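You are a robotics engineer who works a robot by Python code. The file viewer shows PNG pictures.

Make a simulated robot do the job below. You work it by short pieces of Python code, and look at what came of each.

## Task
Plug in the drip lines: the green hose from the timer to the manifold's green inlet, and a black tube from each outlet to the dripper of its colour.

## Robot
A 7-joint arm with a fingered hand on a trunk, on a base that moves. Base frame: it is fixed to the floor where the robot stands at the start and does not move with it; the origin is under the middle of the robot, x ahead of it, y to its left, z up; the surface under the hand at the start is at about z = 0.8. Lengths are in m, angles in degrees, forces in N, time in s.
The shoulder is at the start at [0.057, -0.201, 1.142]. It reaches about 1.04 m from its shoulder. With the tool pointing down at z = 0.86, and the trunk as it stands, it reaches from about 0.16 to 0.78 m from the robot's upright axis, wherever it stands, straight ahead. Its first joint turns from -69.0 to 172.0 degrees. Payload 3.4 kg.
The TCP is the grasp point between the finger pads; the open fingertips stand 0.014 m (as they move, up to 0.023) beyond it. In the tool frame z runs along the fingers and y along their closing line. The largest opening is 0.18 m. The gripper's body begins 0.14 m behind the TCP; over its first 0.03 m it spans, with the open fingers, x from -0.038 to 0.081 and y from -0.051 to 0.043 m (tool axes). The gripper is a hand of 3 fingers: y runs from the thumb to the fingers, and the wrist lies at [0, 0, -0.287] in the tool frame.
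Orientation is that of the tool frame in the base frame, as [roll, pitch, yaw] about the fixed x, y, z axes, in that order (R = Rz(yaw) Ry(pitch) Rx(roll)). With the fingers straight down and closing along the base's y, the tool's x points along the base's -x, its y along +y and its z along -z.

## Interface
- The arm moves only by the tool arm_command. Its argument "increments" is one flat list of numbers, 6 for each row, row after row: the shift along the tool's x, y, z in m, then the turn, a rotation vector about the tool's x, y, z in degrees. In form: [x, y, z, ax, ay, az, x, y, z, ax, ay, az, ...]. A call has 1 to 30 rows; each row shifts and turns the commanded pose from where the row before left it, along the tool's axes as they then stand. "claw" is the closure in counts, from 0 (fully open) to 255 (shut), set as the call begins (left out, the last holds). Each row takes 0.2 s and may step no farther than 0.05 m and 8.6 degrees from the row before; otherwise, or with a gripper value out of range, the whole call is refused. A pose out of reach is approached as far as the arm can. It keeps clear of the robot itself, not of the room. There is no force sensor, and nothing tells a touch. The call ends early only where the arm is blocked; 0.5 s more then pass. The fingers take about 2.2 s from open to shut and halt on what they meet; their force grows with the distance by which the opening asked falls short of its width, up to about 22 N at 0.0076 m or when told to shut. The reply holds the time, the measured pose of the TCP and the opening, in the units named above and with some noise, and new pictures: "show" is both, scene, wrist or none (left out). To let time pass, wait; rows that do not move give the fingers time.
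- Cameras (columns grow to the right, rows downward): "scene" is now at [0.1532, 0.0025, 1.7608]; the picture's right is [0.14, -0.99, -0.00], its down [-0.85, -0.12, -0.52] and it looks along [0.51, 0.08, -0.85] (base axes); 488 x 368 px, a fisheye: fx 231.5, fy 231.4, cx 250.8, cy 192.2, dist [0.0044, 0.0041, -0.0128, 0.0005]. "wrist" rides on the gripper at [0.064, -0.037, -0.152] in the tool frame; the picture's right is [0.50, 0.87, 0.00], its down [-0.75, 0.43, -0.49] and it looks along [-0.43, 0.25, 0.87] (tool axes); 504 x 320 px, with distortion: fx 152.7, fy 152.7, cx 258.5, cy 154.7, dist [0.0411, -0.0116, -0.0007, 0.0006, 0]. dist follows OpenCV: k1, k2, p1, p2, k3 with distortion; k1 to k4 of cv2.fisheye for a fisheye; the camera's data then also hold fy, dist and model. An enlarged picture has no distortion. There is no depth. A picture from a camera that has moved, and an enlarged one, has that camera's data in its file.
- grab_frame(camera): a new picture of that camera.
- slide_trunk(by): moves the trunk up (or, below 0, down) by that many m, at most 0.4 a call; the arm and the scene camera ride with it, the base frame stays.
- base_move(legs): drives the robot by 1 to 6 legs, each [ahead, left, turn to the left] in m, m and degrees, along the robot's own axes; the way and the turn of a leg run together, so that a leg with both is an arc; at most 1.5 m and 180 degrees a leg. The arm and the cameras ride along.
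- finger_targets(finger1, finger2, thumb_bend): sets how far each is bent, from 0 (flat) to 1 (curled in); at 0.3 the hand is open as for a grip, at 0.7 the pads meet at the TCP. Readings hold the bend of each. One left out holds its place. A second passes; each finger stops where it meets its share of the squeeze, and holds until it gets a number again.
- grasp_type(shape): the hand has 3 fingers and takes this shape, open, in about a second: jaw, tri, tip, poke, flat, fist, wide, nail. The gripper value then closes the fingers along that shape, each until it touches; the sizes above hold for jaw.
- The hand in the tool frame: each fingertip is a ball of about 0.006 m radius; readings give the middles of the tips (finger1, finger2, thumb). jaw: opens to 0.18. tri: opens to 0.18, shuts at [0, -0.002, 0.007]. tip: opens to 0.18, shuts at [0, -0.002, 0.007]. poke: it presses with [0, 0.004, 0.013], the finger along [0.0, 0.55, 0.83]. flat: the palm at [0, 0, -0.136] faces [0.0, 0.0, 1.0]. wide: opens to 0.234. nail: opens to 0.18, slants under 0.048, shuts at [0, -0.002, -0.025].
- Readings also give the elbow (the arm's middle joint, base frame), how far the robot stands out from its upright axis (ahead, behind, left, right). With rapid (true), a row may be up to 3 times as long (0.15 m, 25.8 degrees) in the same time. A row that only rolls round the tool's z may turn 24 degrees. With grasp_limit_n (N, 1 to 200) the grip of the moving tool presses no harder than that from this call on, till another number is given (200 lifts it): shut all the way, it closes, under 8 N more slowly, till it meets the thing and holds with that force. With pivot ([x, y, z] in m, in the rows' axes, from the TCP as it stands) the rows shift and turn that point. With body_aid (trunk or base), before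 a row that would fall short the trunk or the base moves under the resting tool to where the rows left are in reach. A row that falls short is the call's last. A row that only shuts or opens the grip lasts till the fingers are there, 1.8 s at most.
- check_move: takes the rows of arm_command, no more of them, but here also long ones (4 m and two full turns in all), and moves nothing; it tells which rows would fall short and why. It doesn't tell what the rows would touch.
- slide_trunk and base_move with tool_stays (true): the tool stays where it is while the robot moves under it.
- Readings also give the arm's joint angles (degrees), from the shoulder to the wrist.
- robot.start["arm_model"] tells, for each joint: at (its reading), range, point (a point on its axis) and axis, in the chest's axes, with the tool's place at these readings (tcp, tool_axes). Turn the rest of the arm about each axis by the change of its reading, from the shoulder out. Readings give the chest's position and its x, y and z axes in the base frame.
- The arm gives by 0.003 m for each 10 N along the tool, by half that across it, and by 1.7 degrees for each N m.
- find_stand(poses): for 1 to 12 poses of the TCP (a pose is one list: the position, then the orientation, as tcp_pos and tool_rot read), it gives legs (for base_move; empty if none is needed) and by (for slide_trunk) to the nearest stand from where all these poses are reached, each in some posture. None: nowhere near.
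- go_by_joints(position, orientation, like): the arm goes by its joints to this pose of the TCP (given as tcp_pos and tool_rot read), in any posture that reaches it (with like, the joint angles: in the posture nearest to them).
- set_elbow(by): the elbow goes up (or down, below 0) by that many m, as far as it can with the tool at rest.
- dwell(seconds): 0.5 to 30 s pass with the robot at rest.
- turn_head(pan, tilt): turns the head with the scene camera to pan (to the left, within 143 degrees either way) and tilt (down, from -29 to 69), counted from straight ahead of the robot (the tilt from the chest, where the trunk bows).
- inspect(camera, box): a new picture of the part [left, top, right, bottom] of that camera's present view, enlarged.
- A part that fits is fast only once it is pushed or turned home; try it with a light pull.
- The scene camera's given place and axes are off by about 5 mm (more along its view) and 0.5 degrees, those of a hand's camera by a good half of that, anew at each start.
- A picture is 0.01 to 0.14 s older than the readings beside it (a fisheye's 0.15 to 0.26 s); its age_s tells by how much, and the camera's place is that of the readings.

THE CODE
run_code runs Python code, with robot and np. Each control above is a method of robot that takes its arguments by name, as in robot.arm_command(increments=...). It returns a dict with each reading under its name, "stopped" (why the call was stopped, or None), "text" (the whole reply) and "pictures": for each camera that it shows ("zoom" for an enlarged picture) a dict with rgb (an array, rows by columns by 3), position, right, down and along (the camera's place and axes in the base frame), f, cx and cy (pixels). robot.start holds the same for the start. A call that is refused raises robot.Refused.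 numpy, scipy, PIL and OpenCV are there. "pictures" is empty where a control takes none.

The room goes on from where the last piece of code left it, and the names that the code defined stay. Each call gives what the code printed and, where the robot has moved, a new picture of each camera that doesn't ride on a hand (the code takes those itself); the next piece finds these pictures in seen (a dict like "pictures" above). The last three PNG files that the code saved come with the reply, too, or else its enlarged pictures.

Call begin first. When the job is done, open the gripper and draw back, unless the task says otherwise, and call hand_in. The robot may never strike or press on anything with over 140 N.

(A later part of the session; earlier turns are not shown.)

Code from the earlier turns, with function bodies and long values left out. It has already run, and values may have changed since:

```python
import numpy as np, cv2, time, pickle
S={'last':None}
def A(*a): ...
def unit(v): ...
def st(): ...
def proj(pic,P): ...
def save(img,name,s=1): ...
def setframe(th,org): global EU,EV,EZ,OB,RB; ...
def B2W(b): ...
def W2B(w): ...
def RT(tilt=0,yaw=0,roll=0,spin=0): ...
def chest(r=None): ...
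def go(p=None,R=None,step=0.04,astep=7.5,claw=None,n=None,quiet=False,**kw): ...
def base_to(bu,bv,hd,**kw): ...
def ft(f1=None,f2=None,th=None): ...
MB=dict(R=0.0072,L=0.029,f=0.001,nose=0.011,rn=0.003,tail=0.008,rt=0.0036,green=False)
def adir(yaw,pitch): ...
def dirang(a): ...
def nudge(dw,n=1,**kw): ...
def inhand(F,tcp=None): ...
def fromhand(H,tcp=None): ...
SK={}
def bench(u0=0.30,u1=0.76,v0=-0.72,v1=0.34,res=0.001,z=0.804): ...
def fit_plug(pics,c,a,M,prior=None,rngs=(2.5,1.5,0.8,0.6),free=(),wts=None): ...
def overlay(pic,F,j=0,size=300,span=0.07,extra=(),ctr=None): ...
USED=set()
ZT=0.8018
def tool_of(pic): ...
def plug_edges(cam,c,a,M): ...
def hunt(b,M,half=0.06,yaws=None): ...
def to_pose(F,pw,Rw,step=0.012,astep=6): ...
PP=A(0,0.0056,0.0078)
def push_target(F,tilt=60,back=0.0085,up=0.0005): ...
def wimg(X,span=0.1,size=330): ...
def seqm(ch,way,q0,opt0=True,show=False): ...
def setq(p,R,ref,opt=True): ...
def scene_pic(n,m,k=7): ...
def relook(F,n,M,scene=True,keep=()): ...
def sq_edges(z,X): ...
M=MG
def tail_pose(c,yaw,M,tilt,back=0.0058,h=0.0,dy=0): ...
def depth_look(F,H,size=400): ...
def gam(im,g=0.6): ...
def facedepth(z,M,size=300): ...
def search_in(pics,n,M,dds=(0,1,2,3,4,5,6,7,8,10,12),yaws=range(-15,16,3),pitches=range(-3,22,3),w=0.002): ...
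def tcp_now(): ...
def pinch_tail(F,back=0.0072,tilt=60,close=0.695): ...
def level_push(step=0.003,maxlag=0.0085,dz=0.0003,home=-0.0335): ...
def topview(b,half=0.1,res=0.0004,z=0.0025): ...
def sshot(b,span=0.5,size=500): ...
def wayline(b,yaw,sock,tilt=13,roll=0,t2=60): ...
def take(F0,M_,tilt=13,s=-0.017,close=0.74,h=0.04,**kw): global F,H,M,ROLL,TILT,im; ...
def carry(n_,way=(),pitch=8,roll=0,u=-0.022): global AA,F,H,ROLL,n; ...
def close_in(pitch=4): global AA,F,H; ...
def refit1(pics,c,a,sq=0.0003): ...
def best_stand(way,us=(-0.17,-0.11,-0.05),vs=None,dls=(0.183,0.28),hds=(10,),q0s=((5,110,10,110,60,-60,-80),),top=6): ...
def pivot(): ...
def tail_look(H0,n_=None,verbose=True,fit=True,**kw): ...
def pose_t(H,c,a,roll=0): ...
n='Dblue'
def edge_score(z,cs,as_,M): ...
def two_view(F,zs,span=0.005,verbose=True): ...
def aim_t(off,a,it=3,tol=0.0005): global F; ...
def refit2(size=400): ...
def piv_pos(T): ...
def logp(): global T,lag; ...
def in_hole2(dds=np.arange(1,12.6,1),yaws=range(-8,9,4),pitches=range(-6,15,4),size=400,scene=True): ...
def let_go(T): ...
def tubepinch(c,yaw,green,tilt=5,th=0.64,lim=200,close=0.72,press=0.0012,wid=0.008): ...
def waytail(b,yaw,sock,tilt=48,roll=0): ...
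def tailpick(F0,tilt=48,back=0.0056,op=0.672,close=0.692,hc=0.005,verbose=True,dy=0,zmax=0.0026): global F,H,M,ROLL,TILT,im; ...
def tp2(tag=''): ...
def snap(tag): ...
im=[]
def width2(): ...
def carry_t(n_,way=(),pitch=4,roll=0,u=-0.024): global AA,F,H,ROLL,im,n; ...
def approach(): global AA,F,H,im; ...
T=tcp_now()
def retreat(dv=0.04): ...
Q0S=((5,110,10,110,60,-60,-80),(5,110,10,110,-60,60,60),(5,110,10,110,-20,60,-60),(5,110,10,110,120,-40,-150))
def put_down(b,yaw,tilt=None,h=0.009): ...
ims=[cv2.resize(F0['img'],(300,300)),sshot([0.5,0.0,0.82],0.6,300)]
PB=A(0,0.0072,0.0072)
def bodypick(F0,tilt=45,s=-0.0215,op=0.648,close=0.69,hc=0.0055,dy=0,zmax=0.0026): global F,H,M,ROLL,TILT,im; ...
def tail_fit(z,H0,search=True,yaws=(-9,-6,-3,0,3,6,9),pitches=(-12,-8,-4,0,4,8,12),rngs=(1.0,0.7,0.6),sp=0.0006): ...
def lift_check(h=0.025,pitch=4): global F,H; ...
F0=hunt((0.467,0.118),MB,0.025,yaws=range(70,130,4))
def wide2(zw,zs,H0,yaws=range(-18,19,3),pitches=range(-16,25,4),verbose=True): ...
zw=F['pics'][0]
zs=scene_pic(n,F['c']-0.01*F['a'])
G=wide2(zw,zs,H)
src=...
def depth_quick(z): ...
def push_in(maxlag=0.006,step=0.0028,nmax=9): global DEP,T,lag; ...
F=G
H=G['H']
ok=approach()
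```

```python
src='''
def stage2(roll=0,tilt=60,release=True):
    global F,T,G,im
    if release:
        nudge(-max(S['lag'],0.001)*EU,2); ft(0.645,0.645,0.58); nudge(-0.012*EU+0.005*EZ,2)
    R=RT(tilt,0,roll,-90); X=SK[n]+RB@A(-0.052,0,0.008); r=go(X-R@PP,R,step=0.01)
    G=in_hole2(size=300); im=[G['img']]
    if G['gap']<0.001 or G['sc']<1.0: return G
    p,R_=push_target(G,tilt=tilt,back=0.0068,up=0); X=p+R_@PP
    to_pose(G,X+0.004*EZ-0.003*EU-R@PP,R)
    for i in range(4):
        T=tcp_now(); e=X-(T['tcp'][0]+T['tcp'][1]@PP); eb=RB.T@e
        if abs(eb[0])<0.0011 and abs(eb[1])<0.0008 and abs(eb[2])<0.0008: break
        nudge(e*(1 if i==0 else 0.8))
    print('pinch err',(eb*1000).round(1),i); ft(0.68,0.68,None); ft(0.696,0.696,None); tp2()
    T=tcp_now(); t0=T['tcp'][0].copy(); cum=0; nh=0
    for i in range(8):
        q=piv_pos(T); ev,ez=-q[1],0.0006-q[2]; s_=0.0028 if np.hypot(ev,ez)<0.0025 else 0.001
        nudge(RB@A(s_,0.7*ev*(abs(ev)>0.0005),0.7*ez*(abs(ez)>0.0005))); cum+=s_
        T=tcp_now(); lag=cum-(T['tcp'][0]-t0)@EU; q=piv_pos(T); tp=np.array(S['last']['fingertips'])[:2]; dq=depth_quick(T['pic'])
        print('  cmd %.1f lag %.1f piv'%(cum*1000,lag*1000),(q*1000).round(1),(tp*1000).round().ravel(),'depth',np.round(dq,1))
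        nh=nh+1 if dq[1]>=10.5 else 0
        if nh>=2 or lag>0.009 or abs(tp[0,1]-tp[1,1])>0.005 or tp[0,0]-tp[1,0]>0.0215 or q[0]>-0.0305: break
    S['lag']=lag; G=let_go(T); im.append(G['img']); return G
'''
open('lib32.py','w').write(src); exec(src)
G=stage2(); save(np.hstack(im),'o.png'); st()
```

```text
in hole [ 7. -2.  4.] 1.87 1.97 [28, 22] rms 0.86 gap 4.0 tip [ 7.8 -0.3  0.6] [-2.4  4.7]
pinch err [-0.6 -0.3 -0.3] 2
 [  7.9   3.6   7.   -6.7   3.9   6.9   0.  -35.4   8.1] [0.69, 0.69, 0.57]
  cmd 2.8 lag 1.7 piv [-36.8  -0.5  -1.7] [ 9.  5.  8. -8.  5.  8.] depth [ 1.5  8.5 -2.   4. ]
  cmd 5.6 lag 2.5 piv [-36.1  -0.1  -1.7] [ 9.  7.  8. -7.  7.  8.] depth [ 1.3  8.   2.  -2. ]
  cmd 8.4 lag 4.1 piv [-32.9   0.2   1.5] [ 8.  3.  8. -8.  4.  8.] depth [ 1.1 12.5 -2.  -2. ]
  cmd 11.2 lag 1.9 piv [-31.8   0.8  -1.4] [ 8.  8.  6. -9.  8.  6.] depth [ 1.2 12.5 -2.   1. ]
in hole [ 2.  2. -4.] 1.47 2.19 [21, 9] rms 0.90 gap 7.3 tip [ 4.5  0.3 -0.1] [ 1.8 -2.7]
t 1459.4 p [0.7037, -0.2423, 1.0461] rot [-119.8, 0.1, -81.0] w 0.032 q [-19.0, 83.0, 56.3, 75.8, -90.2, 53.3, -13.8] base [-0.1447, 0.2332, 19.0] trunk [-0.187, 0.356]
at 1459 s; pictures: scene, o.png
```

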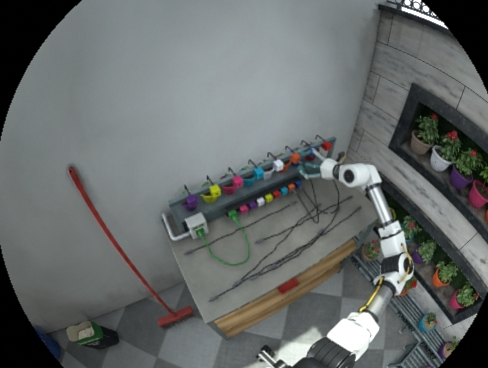

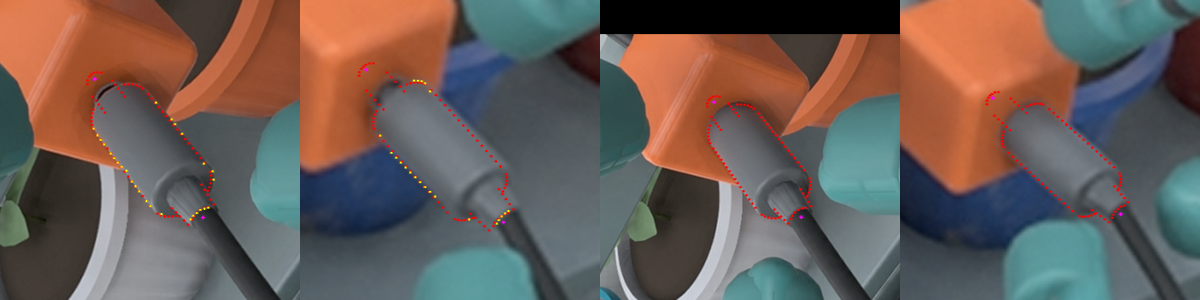

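```python
USED.add('Dorange')
src='''
def in_hole2(size=400,scene=True,**kw):
    pk=relook(None,n,M,scene=scene); s,dd,yw,pt=depth_quick(pk[0]); a=adir(yw,pt); c=SK[n]+(dd/1000-M['nose'])*a
    def pr(c,a):
        q=c-a*((c-SK[n])@EU)/(a@EU)-SK[n]; y,p=dirang(a); return [q@EV/0.0004,q[2]/0.0002,y/5,p/3]
    G=fit_plug(pk,c,a,dict(M,skip=(2,3)),rngs=(0.9,0.6,0.5),prior=pr); G['tcp']=tool_of(pk[0]); G['tip']=RB.T@(G['c']+M['nose']*G['a']-SK[n]); G['gap']=-(G['c']-SK[n])@EU; G['sc']=s
    print('in hole',np.round([s,dd,yw,pt],1),G['n'],'rms %.2f'%G['rms'],'gap %.1f'%(G['gap']*1000),'tip',(G['tip']*1000).round(1),np.round(dirang(G['a']),1))
    G['img']=np.hstack([overlay(pk[j],G,j,size=size,span=0.06,ctr=SK[n]-0.02*EU) for j in range(len(pk))]); return G
'''
open('lib33.py','w').write(src); exec(src)
G=in_hole2()
nudge(-0.02*EU+0.06*EZ,3)
r=go(B2W([0.52,-0.36,1.17]),RT(50,0,0,-90)); print(r['ok']); r=go(B2W([0.42,-0.50,1.2]),RT(50,-20,0,-90)); print(r['ok']); st()
save(bench(),'o.png')
```

```text
in hole [ 1.8 11.5  0.  -2. ] [31, 30] rms 0.67 gap -0.7 tip [12.5 -0.3  0.3] [-1.   0.9]
True
True
t 1463.5 p [0.4897, -0.43, 1.2004] rot [-130.3, 0.2, -101.2] w 0.032 q [3.3, 85.0, 86.4, 70.4, -125.4, 106.3, -16.0] base [-0.1447, 0.2332, 19.0] trunk [-0.187, 0.356]
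at 1463 s; pictures: scene, o.png
```

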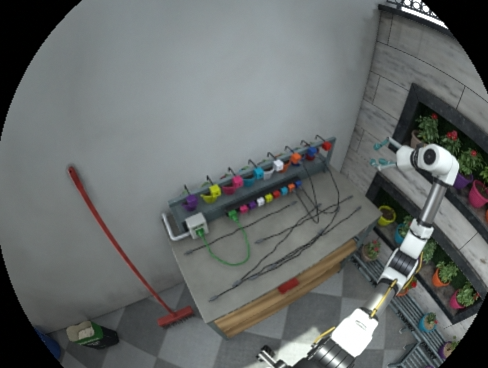

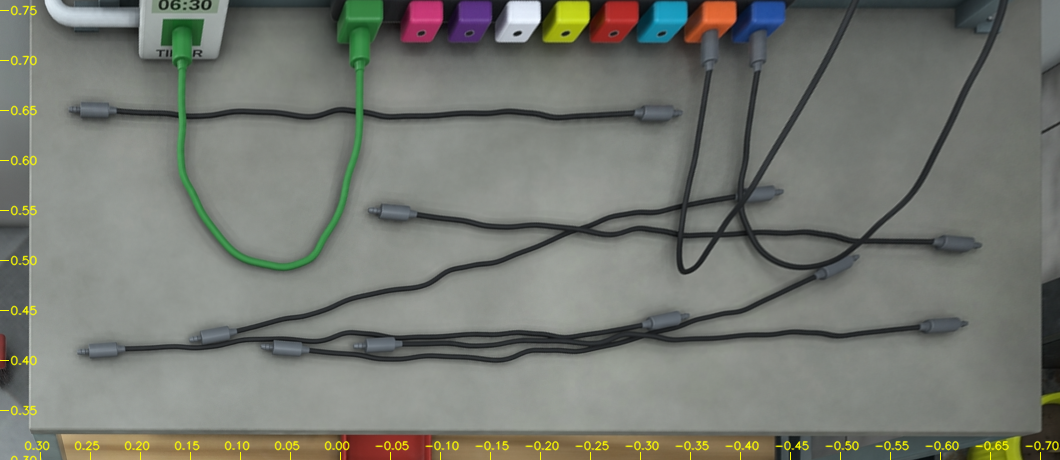

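```python
o=best_stand(waytail((0.548,-0.058),88,'Dpurple',tilt=45),us=(-0.2,-0.11),vs=(0.2,0.3,0.42),dls=(0.187,0.28),hds=(10,25),q0s=Q0S[:2],top=8)
```

```text
22 (-0.11, 0.3, 10, 0.28) elbow v -0.26 [  78.   68.  -78.   47.  -47.   92. -102.] [  67.   64.  -79.   41.  -43.   86. -112.] [  87.   53.  -63.   96. -126.   80.   48.]
20 (-0.11, 0.2, 25, 0.187) elbow v -0.31 [-17.  78.  46.  77. -59.  95. -78.] [-19.  73.  35.  77. -59.  86. -87.] [ -31.  118.   63.  104. -107.   79.   65.]
18 (-0.11, 0.3, 10, 0.187) elbow v -0.26 [ 92.  76. -74.  58. -50.  97. -92.] [  80.   76.  -78.   59.  -44.   87. -102.] [ 101.   54.  -56.   99. -122.   93.   45.]
17 (-0.11, 0.2, 25, 0.28) elbow v -0.33 [-11.  81.  14.  72. -53.  82. -89.] [ -1.  76.  -6.  67. -51.  75. -98.] [ -48.  121.   58.  101. -114.   69.   71.]
12 (-0.11, 0.3, 25, 0.28) elbow v -0.24 [ -14.   83.   16.   56.  -49.   92. -101.] [   4.   79.  -14.   50.  -45.   84. -112.] [ -52.  105.   68.  104. -116.   71.   57.]
10 (-0.2, 0.2, 25, 0.28) elbow v -0.31 [ 65.  74. -62.  46. -50.  88. -96.] [  55.   69.  -63.   40.  -44.   82. -107.] [  71.   48.  -35.   86. -143.   90.   38.]
10 (-0.11, 0.3, 25, 0.187) elbow v -0.21 [-23.  79.  53.  61. -60. 105. -91.] [ -25.   76.   39.   61.  -56.   94. -100.] [ -36.  102.   75.  107. -110.   83.   51.]
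10 (-0.2, 0.3, 25, 0.187) elbow v -0.22 [  95.   80.  -77.   34.  -51.  105. -103.] [  78.   80.  -82.   35.  -37.   95. -112.] [ -7. 128.  15.  89. -85.  48.  47.]
at 1463 s; pictures: none, as the robot has not moved
```

```python
way=waytail((0.548,-0.058),88,'Dpurple',tilt=45)
m,e,qs=seqm(chest(),way,[-22,112,18,80,-30,75,-95],opt0=False,show=True); print(m,e)
src=open('lib29.py').read().replace("ft(0.668,0.668,None); tp2('a'); ft(close,close,None)","ft(0.666,0.668,None); tp2('a'); ft(close-0.008,close,None)")
open('lib29.py','w').write(src); exec(src)
r=go(B2W([0.42,-0.2,1.12]),RT(45,30,0,-90)); print(r['ok'])
ft(0.62,0.62,0.56)
print(setq(B2W([0.54,-0.09,0.93]),RT(45,88,0,-90),qs[0],opt=False))
def fetch(b,yaw,tilt=45,half=0.022,**kw):
    global F0,im,ims
    R=RT(tilt,yaw,0,-90); X=B2W([b[0],b[1],ZT+0.06])-0.06*adir(yaw,0); r=go(X-R@PB,R,step=0.03)
    F0=hunt(b,MB,half,yaws=np.arange(-28,29,4)+round(yaw)); ims=[cv2.resize(F0['img'],(300,300))]; im=ims
    if not r['ok'] or F0['sc']<1.2 or np.linalg.norm(W2B(F0['c']-0.014*F0['a'])[:2]-A(*b))>0.014: print('not found'); return False
    ok=bodypick(F0,tilt=tilt,**kw)
    if ok: ok=lift_check()
    im=ims+im; return ok
ok=fetch((0.548,-0.052),88); print(ok); save(np.hstack(im),'o.png'); st()
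```

```text
[[ -28.  110.   19.   71.  -22.   79. -101.]
 [ -42.  110.   20.   72.  -17.   70. -111.]
 [  -4.   85.   27.  112.  -77.   53.  -17.]
 [ -17.  141.   38.  109. -101.   52.   78.]
 [ -22.  143.   39.   96.  -89.   52.   63.]
 [ -19.  145.   36.  109. -116.   49.   91.]]
2.4811573059410534 3.512573894517384e-16
True
setq [ -26.  108.   18.   68.  -23.   83. -102.] e 0.000 m 32 zmin 0.93 umax 0.54 0.53
t 1469.6 p [0.548, -0.0044, 0.9306] rot [-134.9, 0.1, 7.0] w 0.0391 q [-24.9, 107.1, 19.3, 68.8, -25.0, 83.5, -101.0] base [-0.1447, 0.2332, 19.0] trunk [-0.187, 0.356]
True
hunt [ 0.551 -0.041  0.809] 84 1.62
bodypick err mm: s -0.1 y 0.2 z 1.1 [71] plug z 6.1 [[0.0171, 0.0096, 0.0072], [-0.0175, 0.0089, 0.0067]]
   now s -0.1 y -0.3 z 1.0 [[0.018, 0.0088, 0.0075], [-0.0163, 0.0096, 0.0072]]
a [ 14.6   8.4   7.2 -15.3  10.9   5.3   0.3 -37.6   7.2] [0.65, 0.65, 0.56]
b z 819.5 [ 12.3   9.3   6.8  -9.9   8.3   7.6   0.3 -37.6   7.2] [0.66, 0.67, 0.56]
1480.0  ang [75.5  3.2] inhand [-9.3 46.7] e [-8.2 -1.  -0.9] [39] rms 0.36 sc 1.46 piv [ 0.1 12.4  7.6]
width 22.4 [ 11.3  13.3   7.3 -11.1  11.5   7.8   0.3 -37.6   7.2] [0.66, 0.66, 0.56]
True
t 1480.0 p [0.5535, 0.0212, 0.8411] rot [-130.1, 0.3, 3.6] w 0.0362 q [-37.7, 105.5, 20.2, 73.0, -16.5, 71.7, -108.4] base [-0.1447, 0.2332, 19.0] trunk [-0.187, 0.356]
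at 1480 s; pictures: scene, o.png
```

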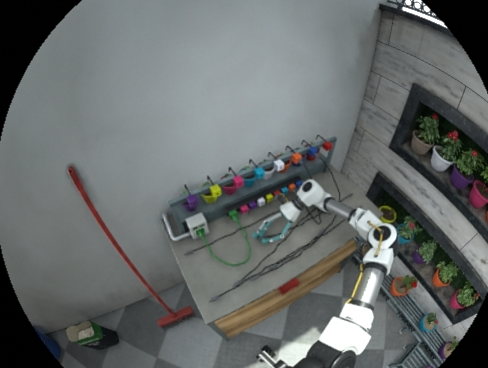

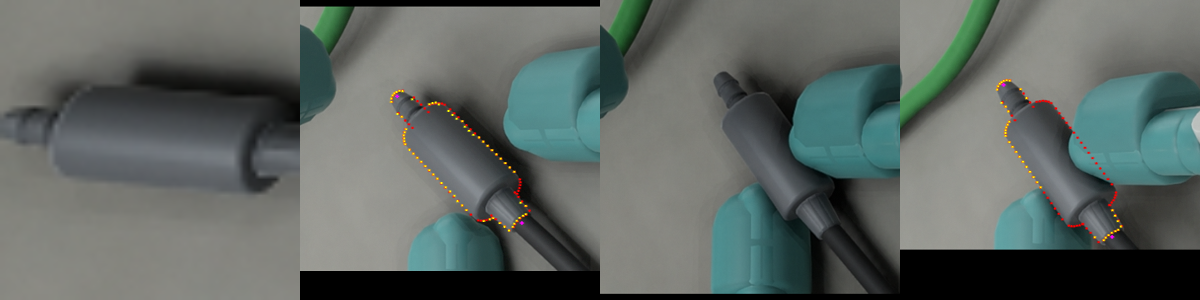

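```python
src=open('lib27.py').read().replace("""    if F['sc']<0.7 or F['n'][0]<20: return False
    H=F['H']; zs=scene_pic(n,F['c']-0.01*F['a']); G=two_view(F,zs);""","""    zs=scene_pic(n,F['c']-0.01*F['a'])
    if F['sc']<0.9 or F['n'][0]<24: G=wide2(F['pics'][0],zs,H); G['ow']=F['ow']
    else: H=F['H']; G=two_view(F,zs)
   """).replace("if G['n'][1]>=10: F=G; H=G['H']","if G['n'][1]>=6: F=G; H=G['H']")
open('lib27.py','w').write(src); exec(src)
ok=carry_t('Dpurple',way=[([0.54,0.02,0.90],65,10,0),([0.57,0.13,0.99],25,12,0)],pitch=8,roll=0); print(ok); tp2()
im.append(sshot([0.55,-0.05,0.92],0.8,im[0].shape[0])); save(np.hstack(im),'o.png')
```

```text
True width 22.4 [-22.1, 131.3, 46.9, 109.5, -107.1, 52.2, 66.3]
1486.5 holes 3 True tip [-18.2   5.3   5.7] ang [ 0.5 15.8] inhand [-8.4 38.6] e [ 0.1  1.8 -0.3] [31] rms 1.12 sc 0.70 piv [ 0.1 12.4  7.6]
wide 1.34 [32] [ 3.8 13.9] [-26.8   3.3   2.2]
two views: t [3.  1.5] sc 1.62 [29, 8] rms 0.45 tip [-24.8   5.4  -1.1] [ 4.  14.4] e [-8.   0.  -4.4] sd [0.1  0.1  0.18 0.27 0.53]
True
 [ 11.3  13.3   7.3 -11.1  11.5   7.8   0.3 -37.6   7.2] [0.66, 0.66, 0.56]
at 1487 s; pictures: scene, o.png
```

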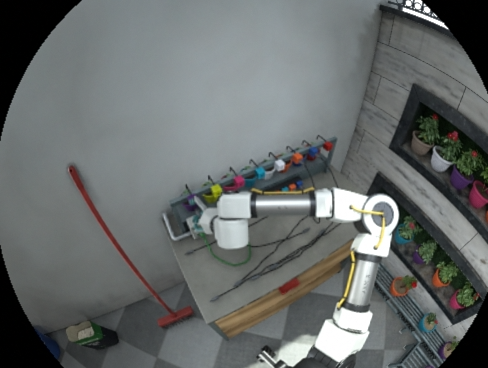

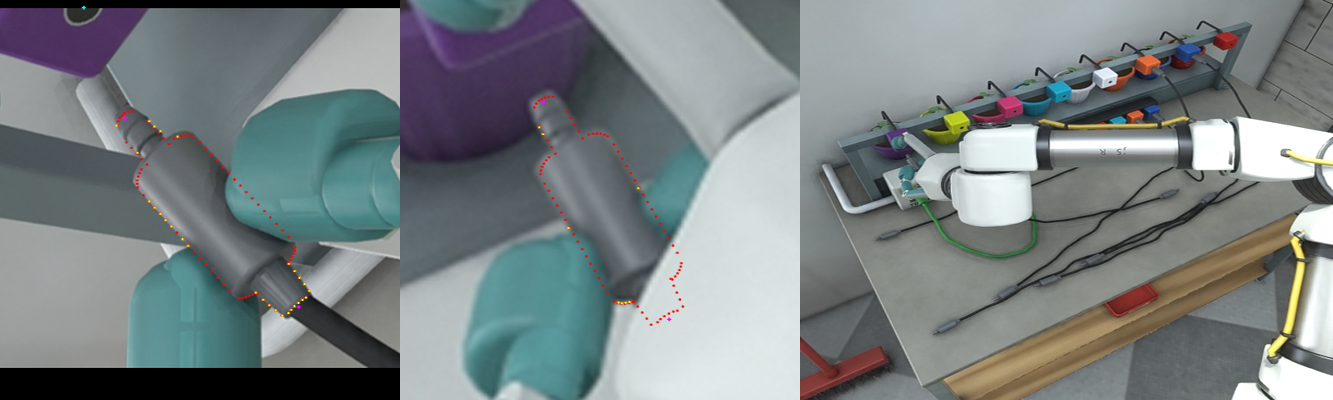

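```python
ok=approach(); print(ok); tp2(); save(np.hstack(im),'o.png',1.6); st()
```

```text
aim [-3.1 -1.1  1.3] [0.3 1.2] 3 True
  aim [-4.5 -0.1 -0.1] [0.4 1.2] 3 True
two views: t [0. 0.] sc 0.00 [32, 1] rms 0.55 tip [-5.4 -2.1  4.7] [-0.5  4.6] e [-8.8 -1.4 -1.4] sd [0.13 0.13 0.28 0.3  0.57]
False
 [ 11.3  13.3   7.3 -11.1  11.5   7.8   0.3 -37.6   7.2] [0.66, 0.66, 0.56]
t 1489.3 p [0.6385, 0.2524, 1.0515] rot [-138.7, 0.2, -75.6] w 0.0362 q [-26.0, 136.5, 48.8, 92.8, -85.5, 58.0, 49.3] base [-0.1447, 0.2332, 19.0] trunk [-0.187, 0.356]
at 1489 s; pictures: scene, o.png
```

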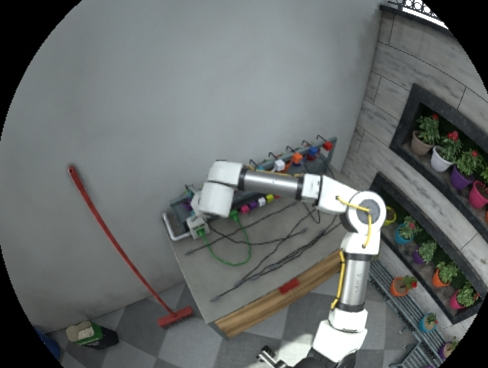

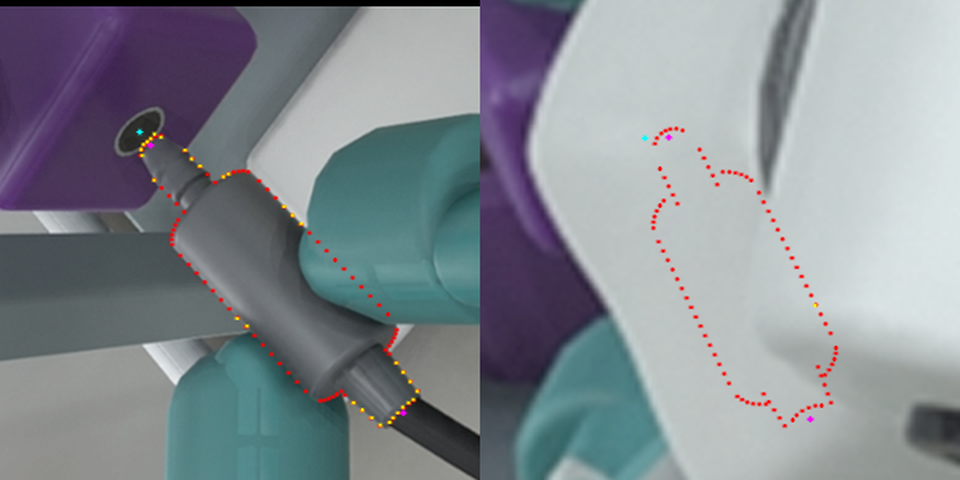

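```python
nudge(-0.012*EU,1)
base_to(-0.11,0.44,10,tool_stays=True); st(); tp2()
F=tail_look(H,n,fit=False); aim_t([-0.008,0,0],adir(0,2),it=2,tol=0.001)
G=refit2(450); print(G['pics'][1]['nh']); save(G['img'],'o.png')
```

```text
base [-0.1093  0.4371 10.03  ]
t 1496.2 p [0.6287, 0.248, 1.0495] rot [-138.9, 0.1, -76.2] w 0.0363 q [-18.6, 114.0, 44.6, 92.3, -86.6, 62.6, 27.0] base [-0.1754, 0.4152, 18.9] trunk [-0.187, 0.355]
 [ 11.3  13.3   7.3 -10.2  12.6   8.1   0.3 -37.6   7.2] [0.66, 0.66, 0.56]
1496.2 holes 2 True tip [-15.3  -3.3  -1.3] ang [-0.1  1.1] inhand [0 0] e [0. 0. 0.] [0] rms 0.00 sc 0.00 piv [ 0.5 13.   7.7]
  aim [-8.5  0.5  0.7] [-0.1  1. ] 3 True
two views: t [ 1.5 -3. ] sc 1.83 [17, 11] rms 0.54 tip [-9.7  1.   6.3] [ 0.9 11.7] e [-9.   0.5 -4. ] sd [0.11 0.06 0.13 0.29 0.69]
4
at 1497 s; pictures: scene, o.png
```

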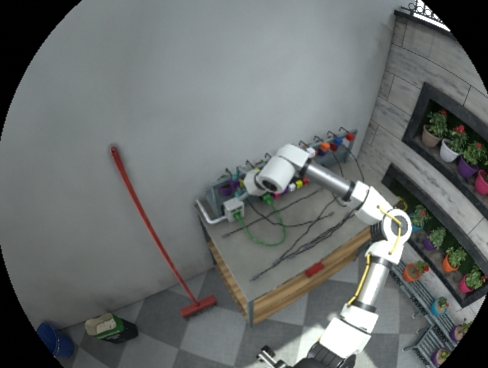

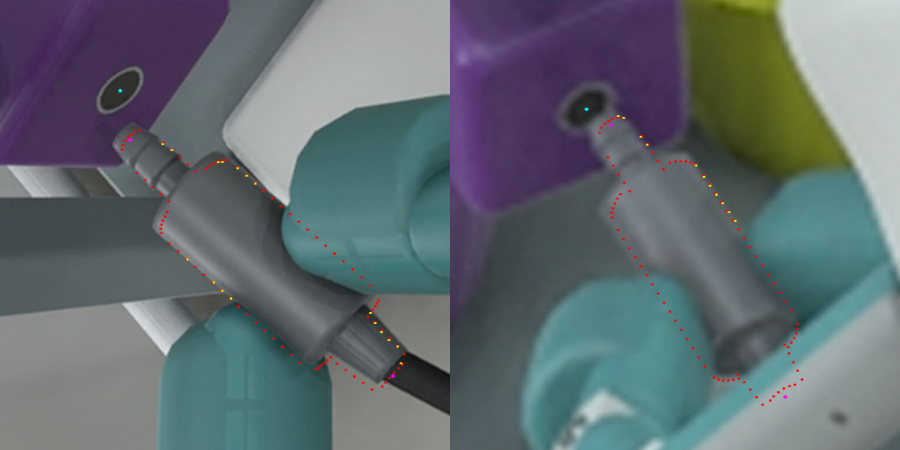

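```python
import inspect as _ins, glob
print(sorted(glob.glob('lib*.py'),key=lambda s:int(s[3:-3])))
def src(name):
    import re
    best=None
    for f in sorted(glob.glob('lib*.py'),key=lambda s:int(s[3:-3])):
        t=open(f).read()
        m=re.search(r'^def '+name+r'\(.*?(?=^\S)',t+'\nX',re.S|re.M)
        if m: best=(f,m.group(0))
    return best
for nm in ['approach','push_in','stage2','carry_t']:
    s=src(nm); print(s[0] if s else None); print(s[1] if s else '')
```

```text
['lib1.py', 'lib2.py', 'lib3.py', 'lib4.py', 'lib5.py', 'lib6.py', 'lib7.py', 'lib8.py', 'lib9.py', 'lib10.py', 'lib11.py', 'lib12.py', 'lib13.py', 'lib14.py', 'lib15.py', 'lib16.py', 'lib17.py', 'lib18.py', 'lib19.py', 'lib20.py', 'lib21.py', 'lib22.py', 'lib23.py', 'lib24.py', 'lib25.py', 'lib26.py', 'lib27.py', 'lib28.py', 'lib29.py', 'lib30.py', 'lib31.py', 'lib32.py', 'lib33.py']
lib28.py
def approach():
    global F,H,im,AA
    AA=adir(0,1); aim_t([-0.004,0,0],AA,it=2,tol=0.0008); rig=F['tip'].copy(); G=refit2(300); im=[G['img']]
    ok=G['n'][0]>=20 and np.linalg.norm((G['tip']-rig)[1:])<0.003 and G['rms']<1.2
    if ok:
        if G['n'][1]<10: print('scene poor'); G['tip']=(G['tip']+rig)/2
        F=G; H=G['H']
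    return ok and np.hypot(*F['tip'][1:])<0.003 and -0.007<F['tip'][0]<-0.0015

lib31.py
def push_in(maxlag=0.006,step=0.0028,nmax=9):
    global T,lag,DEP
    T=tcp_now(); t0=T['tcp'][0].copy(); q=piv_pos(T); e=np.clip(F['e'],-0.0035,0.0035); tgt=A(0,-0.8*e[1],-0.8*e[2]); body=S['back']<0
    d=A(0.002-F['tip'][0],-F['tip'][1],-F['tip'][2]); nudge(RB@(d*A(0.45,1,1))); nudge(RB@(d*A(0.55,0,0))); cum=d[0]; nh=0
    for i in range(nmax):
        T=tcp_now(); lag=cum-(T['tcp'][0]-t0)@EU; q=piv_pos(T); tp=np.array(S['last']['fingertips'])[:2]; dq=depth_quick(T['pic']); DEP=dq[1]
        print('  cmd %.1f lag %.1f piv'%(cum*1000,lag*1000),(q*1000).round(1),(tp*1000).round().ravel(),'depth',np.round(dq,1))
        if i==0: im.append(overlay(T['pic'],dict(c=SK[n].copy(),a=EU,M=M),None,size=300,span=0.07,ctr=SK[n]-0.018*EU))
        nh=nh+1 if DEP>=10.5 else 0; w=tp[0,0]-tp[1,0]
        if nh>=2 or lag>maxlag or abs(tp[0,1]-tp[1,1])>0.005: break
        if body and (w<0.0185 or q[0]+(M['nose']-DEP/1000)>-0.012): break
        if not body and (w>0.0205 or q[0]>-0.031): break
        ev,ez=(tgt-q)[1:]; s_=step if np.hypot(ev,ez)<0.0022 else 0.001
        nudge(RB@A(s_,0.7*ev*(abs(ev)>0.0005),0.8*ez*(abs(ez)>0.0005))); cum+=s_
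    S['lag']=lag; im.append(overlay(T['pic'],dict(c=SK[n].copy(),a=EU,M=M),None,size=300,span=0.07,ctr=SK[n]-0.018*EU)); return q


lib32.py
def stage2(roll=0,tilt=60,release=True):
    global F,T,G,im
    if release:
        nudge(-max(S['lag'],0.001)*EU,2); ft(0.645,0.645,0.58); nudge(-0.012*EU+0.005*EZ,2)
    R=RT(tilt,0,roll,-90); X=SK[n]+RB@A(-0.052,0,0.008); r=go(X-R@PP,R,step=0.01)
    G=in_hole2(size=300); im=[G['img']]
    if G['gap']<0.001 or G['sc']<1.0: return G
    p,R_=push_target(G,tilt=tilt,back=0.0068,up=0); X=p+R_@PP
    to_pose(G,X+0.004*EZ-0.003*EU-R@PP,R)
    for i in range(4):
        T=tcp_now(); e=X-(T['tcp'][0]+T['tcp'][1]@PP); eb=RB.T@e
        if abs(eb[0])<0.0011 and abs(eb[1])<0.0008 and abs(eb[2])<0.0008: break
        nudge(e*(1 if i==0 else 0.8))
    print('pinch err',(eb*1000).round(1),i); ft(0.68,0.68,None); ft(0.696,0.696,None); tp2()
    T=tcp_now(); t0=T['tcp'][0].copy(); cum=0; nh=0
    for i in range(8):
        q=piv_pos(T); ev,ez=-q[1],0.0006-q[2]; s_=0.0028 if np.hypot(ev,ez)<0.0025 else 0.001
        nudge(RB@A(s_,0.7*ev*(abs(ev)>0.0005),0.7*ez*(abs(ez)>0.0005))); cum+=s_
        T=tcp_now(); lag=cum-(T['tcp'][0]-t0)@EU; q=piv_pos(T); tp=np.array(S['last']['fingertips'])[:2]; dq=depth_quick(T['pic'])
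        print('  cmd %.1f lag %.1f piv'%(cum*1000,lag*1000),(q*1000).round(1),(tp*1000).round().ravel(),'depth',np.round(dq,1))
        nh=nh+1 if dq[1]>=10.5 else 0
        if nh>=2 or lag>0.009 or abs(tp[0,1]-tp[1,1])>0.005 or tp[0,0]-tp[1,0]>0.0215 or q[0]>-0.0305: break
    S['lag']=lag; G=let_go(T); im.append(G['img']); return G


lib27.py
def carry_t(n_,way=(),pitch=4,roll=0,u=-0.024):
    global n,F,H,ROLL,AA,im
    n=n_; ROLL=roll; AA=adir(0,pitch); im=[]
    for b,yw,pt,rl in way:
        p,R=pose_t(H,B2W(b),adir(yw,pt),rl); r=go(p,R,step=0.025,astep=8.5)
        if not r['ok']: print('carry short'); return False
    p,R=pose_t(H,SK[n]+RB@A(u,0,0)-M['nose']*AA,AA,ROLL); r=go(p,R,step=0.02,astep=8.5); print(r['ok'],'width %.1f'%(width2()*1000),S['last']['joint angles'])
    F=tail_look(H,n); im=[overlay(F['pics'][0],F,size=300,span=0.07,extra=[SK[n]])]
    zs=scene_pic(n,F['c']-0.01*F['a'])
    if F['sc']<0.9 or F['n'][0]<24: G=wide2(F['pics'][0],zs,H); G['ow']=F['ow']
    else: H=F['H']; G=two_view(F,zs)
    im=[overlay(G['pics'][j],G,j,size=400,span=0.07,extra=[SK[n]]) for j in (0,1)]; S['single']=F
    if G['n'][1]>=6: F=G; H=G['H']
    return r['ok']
at 1497 s; pictures: none, as the robot has not moved
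```

```python
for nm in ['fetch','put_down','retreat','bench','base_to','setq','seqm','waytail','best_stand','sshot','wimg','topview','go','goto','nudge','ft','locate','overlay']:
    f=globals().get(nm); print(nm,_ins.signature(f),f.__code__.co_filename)
import re
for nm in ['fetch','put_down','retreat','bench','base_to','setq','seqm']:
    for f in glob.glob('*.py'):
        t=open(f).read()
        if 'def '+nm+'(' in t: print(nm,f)
F=tail_look(H,n); zs=scene_pic(n,F['c']-0.01*F['a']); G=wide2(F['pics'][0],zs,H)
save(np.hstack([overlay(G['pics'][j],G,j,size=500,span=0.07,extra=[SK[n]]) for j in (0,1)]),'o.png')
```

```text
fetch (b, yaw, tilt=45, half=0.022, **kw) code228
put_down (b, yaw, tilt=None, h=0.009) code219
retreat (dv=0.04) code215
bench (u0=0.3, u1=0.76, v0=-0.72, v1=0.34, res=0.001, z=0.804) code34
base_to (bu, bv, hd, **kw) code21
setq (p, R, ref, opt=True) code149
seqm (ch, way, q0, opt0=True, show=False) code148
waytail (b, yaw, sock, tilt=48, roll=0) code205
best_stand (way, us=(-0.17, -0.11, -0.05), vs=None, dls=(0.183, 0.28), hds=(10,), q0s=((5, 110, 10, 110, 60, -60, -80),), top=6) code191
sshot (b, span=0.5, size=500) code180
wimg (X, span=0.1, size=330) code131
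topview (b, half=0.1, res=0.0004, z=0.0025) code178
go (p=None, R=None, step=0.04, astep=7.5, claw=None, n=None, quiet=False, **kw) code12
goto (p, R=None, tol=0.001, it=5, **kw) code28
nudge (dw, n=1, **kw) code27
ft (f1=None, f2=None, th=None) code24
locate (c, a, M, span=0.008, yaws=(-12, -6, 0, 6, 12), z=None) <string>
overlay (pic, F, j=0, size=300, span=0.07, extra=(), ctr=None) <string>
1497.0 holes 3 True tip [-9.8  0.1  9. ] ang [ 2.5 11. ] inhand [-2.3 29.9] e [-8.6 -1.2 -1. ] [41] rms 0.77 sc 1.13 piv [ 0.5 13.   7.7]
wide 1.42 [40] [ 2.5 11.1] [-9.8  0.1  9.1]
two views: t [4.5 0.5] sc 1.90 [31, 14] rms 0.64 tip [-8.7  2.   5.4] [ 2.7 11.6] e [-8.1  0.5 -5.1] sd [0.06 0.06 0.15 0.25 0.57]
at 1497 s; pictures: o.png
```

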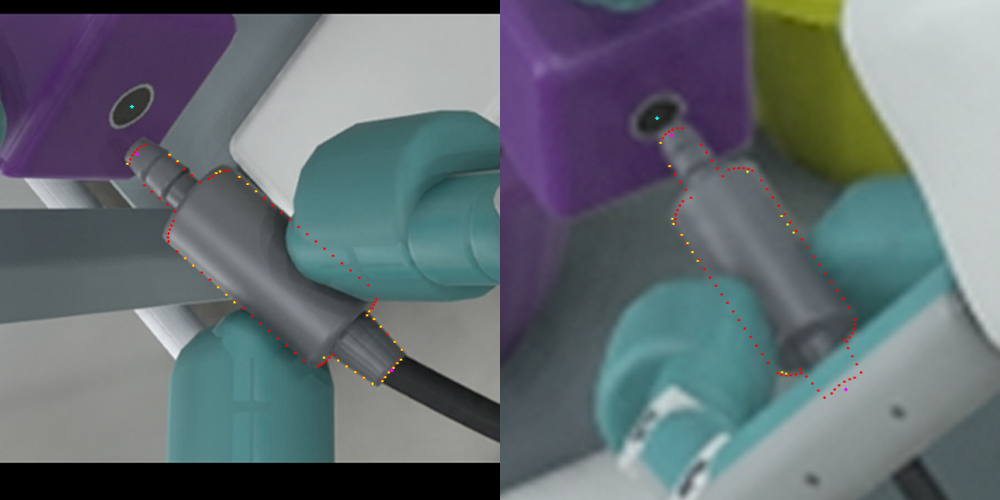

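```python
F=G;H=G['H']
AA=adir(0,8); aim_t([-0.0055,0,0.0],AA,it=2,tol=0.0008); rig=F['tip'].copy()
F1=tail_look(H,n); zs=scene_pic(n,F1['c']-0.01*F1['a']); G=wide2(F1['pics'][0],zs,H); tp2()
save(np.vstack([np.hstack([overlay(G['pics'][j],G,j,size=500,span=0.06,extra=[SK[n]]) for j in (0,1)]),np.hstack([overlay(G['pics'][j],dict(G,c=G['c']+EZ*0.5),j,size=500,span=0.06,ctr=G['c']-0.006*G['a']) for j in (0,1)])]),'o.png')
```

```text
aim [-4.1  0.7 -0.8] [0.2 8.3] 2 True
  aim [-5.7 -0.  -0.5] [0.1 8.3] 2 True
1498.5 holes 2 True tip [-6.8 -1.8  3.3] ang [-0.   8.3] inhand [-2.4 29.4] e [-8.6 -1.2 -1.1] [44] rms 0.60 sc 1.26 piv [ 0.5 13.   7.7]
wide 1.57 [44] [-0.1  8.3] [-6.8 -1.8  3.3]
two views: t [ 3.  -0.5] sc 1.19 [41, 13] rms 0.76 tip [-6.2 -1.2  2. ] [-0.5  9.7] e [-8.3 -0.4 -3.2] sd [0.07 0.06 0.13 0.32 0.68]
 [ 11.3  13.3   7.3 -10.2  12.6   8.1   0.3 -37.6   7.2] [0.66, 0.66, 0.56]
at 1499 s; pictures: scene, o.png
```

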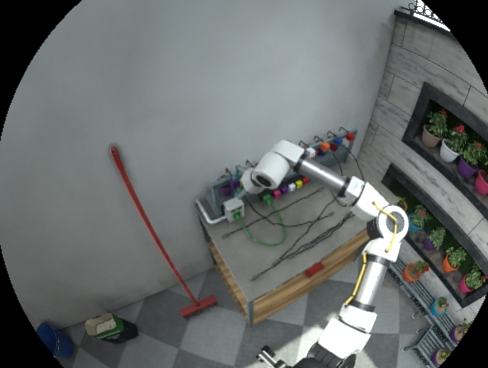

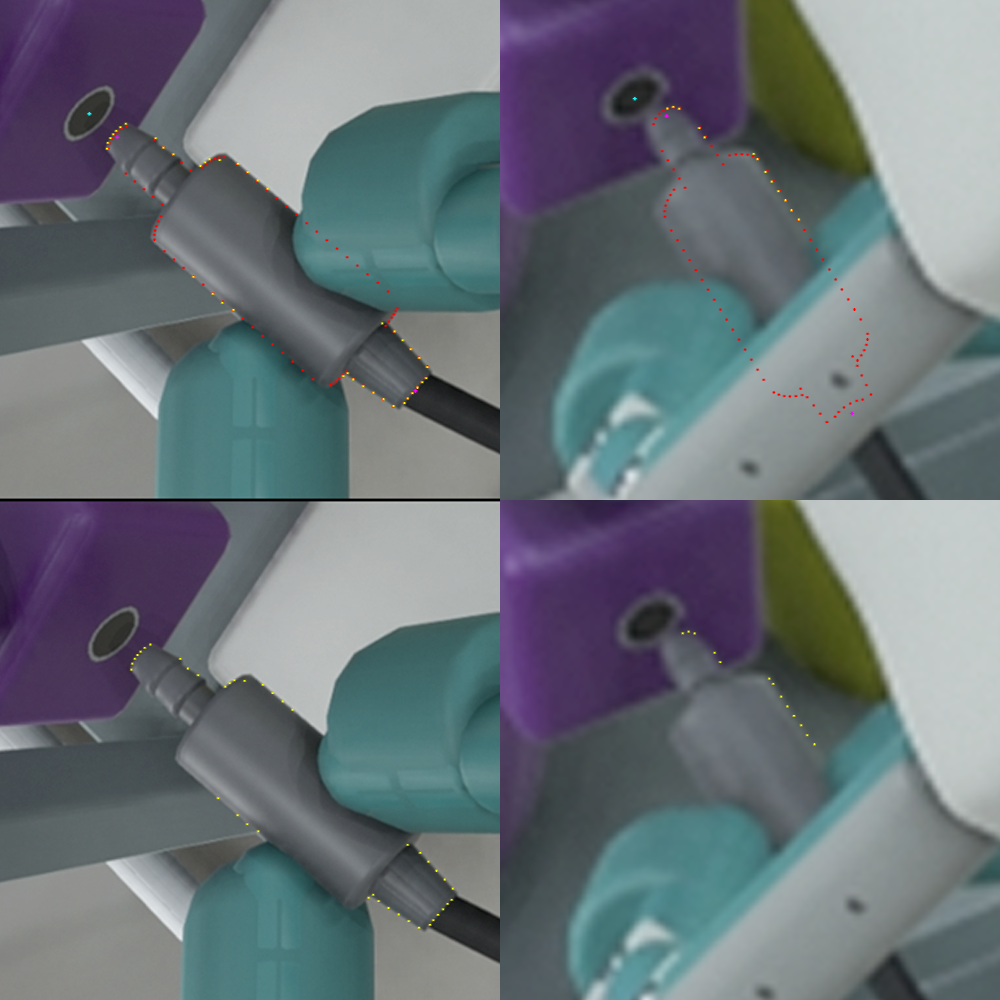

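```python
d_=unit(G['c']-G['pics'][0]['position']); G['c']=G['c']+0.001*d_; G['H']=inhand(G,G['tcp']); G['tip']=RB.T@(G['c']+M['nose']*G['a']-SK[n]); print(G['tip'])
F=G;H=G['H']; e0=G['e'].copy()
AA=adir(0,3); aim_t([-0.003,0,0.0],AA,it=2,tol=0.0006); rig=F['tip'].copy()
G=refit2(500); tp2()
save(np.vstack([G['img'],np.hstack([overlay(G['pics'][j],dict(G,c=G['c']+EZ*0.5),j,size=500,span=0.06,ctr=G['c']-0.006*G['a']) for j in (0,1)])]),'o.png')
```

```text
[-0.0059 -0.0008  0.0012]
  aim [-2.4 -1.9  0.5] [0. 3.] 2 True
  aim [-2.3  1.3 -0.1] [-0.1  2.8] 2 True
two views: t [ 2.  -0.5] sc 1.80 [55, 15] rms 0.66 tip [-2.9  3.3  4.1] [ 4.2 12.5] e [-8.8 -0.8 -5.3] sd [0.05 0.07 0.15 0.18 0.41]
 [ 10.3  12.3   6.7 -10.2  12.6   8.1   0.3 -37.6   7.2] [0.66, 0.66, 0.56]
at 1501 s; pictures: scene, o.png
```

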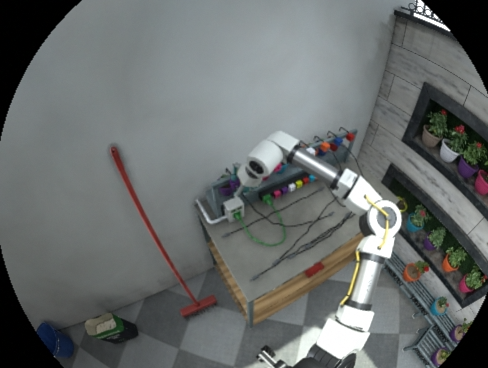

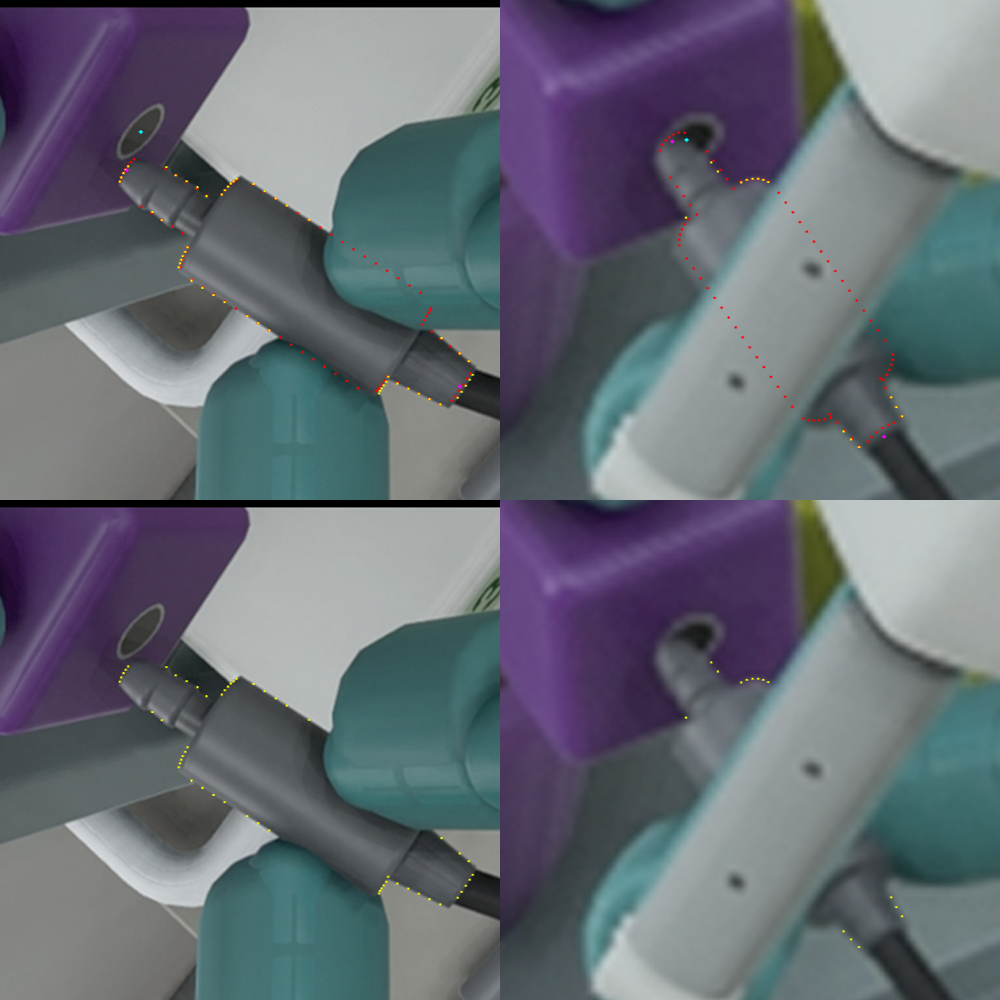

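```python
F=G;H=G['H']
nudge(RB@(A(-0.0022,0,0)-F['tip'])*A(1,1,1) if False else RB@((A(-0.0025,0,0)-F['tip'])*0.95))
G=refit2(500); tp2()
save(np.vstack([G['img'],np.hstack([overlay(G['pics'][j],dict(G,c=G['c']+EZ*0.5),j,size=500,span=0.06,ctr=G['c']-0.006*G['a']) for j in (0,1)])]),'o.png')
```

```text
two views: t [1.5 1.5] sc 1.82 [42, 23] rms 0.69 tip [-2.5  0.6  0.3] [ 4.5 12.7] e [-9.1 -0.7 -5.5] sd [0.05 0.07 0.15 0.16 0.36]
 [ 10.3  12.3   6.7 -10.2  12.6   8.1   0.1 -38.1   8.1] [0.66, 0.66, 0.56]
at 1502 s; pictures: scene, o.png
```

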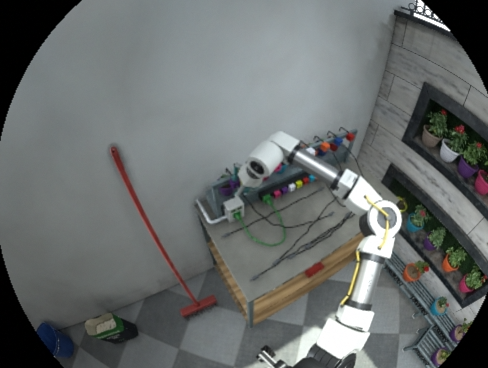

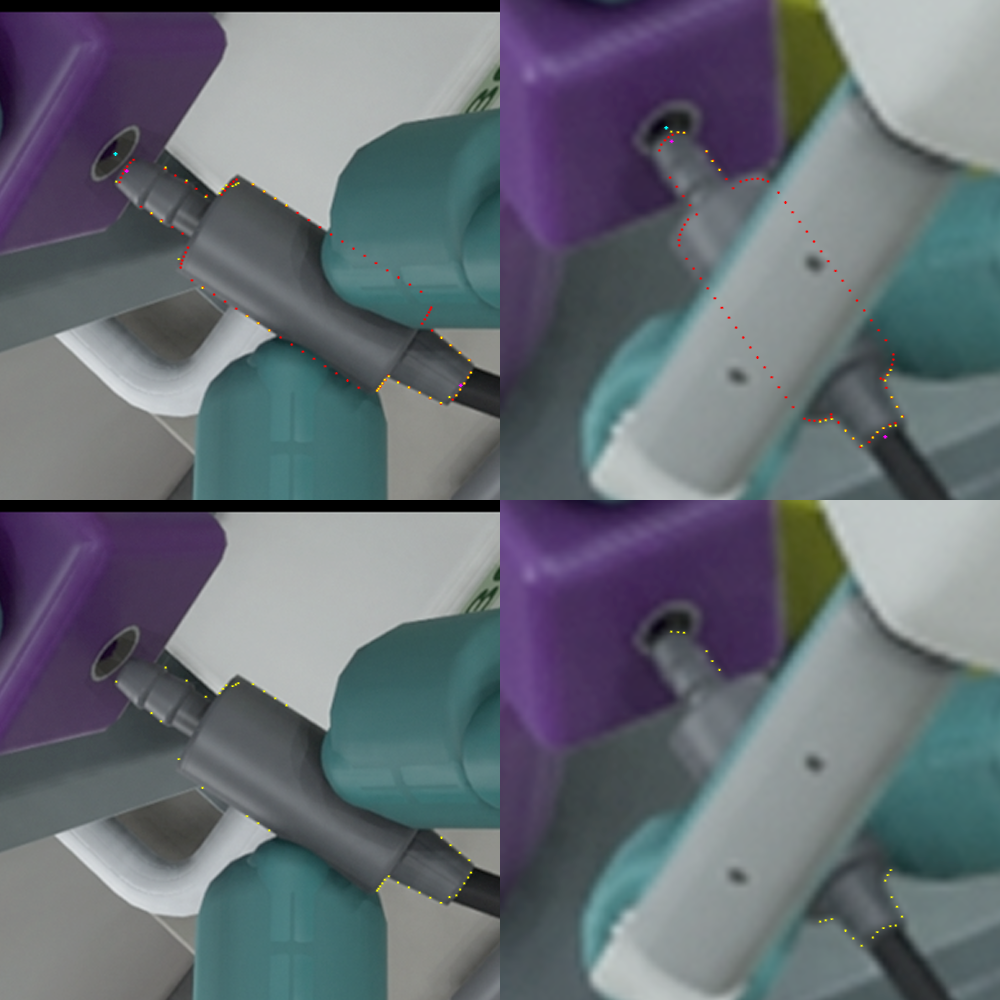

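```python
F=G;H=G['H']; tcp=G['tcp']
tp=np.array(S['last']['fingertips'])
for t in tp: print((RB.T@(tcp[0]+tcp[1]@t-SK[n])*1000).round(1))
print('tool z',(RB.T@tcp[1][:,2]).round(3),'tilt',np.degrees(np.arccos(-tcp[1][2,2])),M)
print('piv',piv_pos(dict(tcp=tcp))*1000)
save(np.hstack([wimg(SK[n]+0.01*EZ,0.16,500),sshot(W2B(SK[n]),0.16,500)]),'o.png')
```

```text
[-33.2 -11.3  -0.4]
[-33.7   9.2  -1.7]
[10.2  1.  24.3]
tool z [ 0.513  0.028 -0.858] tilt 30.93960931236187 {'R': 0.0068, 'L': 0.0278, 'f': 0.001, 'nose': 0.0118, 'rn': 0.0027, 'tail': 0.008, 'rt': 0.0036, 'green': False, 'rtip': 0.0021, 'rt0': 0.0038, 'rt1': 0.003, 'rtube': 0.0025}
piv [-33.4362  -1.0896  -1.0514]
at 1502 s; pictures: o.png
```

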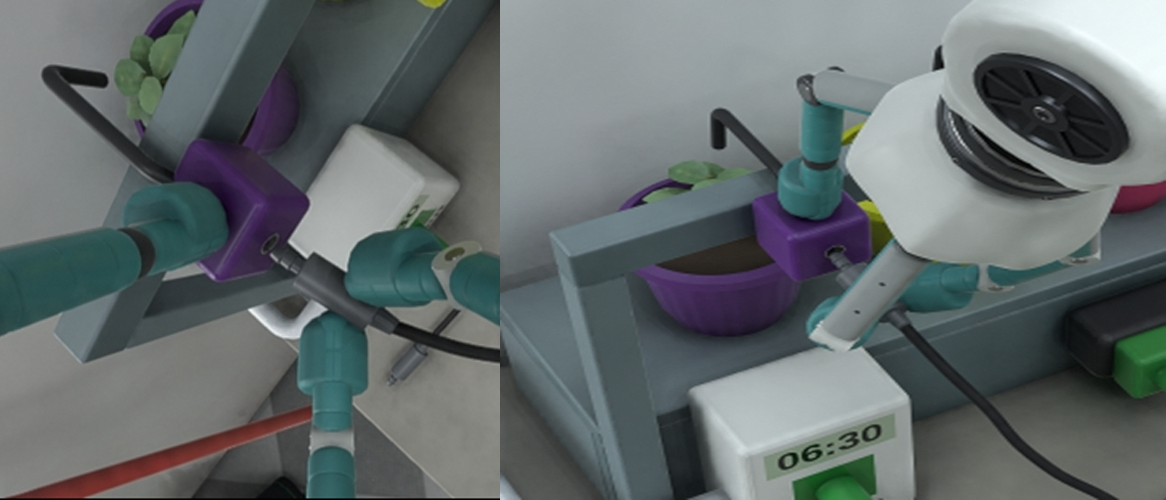

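```python
ft(None,None,0.535); tp2()
G=refit2(400); im=[G['img']]
if np.hypot(*G['tip'][1:])<0.002 and G['n'][0]>25:
    F=G;H=G['H']
    d=A(0.002-F['tip'][0],-F['tip'][1],-F['tip'][2]); nudge(RB@(d*A(0.45,1,1))); nudge(RB@(d*A(0.55,0,0)))
    T=tcp_now(); q=piv_pos(T); print('piv',(q*1000).round(1),np.round(depth_quick(T['pic']),1)); tp2()
    im.append(overlay(T['pic'],dict(c=SK[n].copy(),a=EU,M=M),None,size=400,span=0.07,ctr=SK[n]-0.018*EU))
save(np.hstack(im),'o.png')
```

```text
[  8.6   5.3   6.7  -7.1   3.7   6.6  -0.2 -44.4   6.2] [0.68, 0.69, 0.53]
two views: t [-2.   2.5] sc 0.44 [7, 2] rms 0.80 tip [-3.2 -1.2  4.5] [-2.2 18.5] e [-16.6   1.2  -7.2] sd [0.25 0.19 0.38 1.61 1.87]
at 1503 s; pictures: scene, o.png
```

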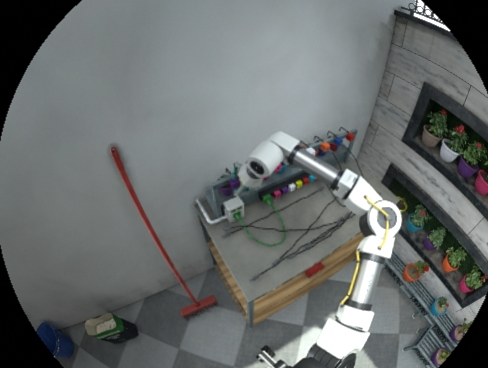

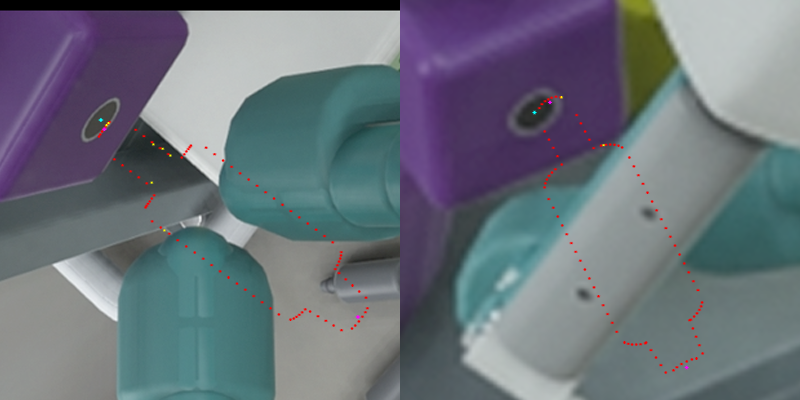

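```python
nudge(-0.02*EU+0.04*EZ,3)
save(np.hstack([wimg(B2W([0.62,0.15,ZT]),0.35,600),sshot([0.6,0.1,ZT],0.45,600)]),'o.png')
```

```text
at 1505 s; pictures: scene, o.png
```

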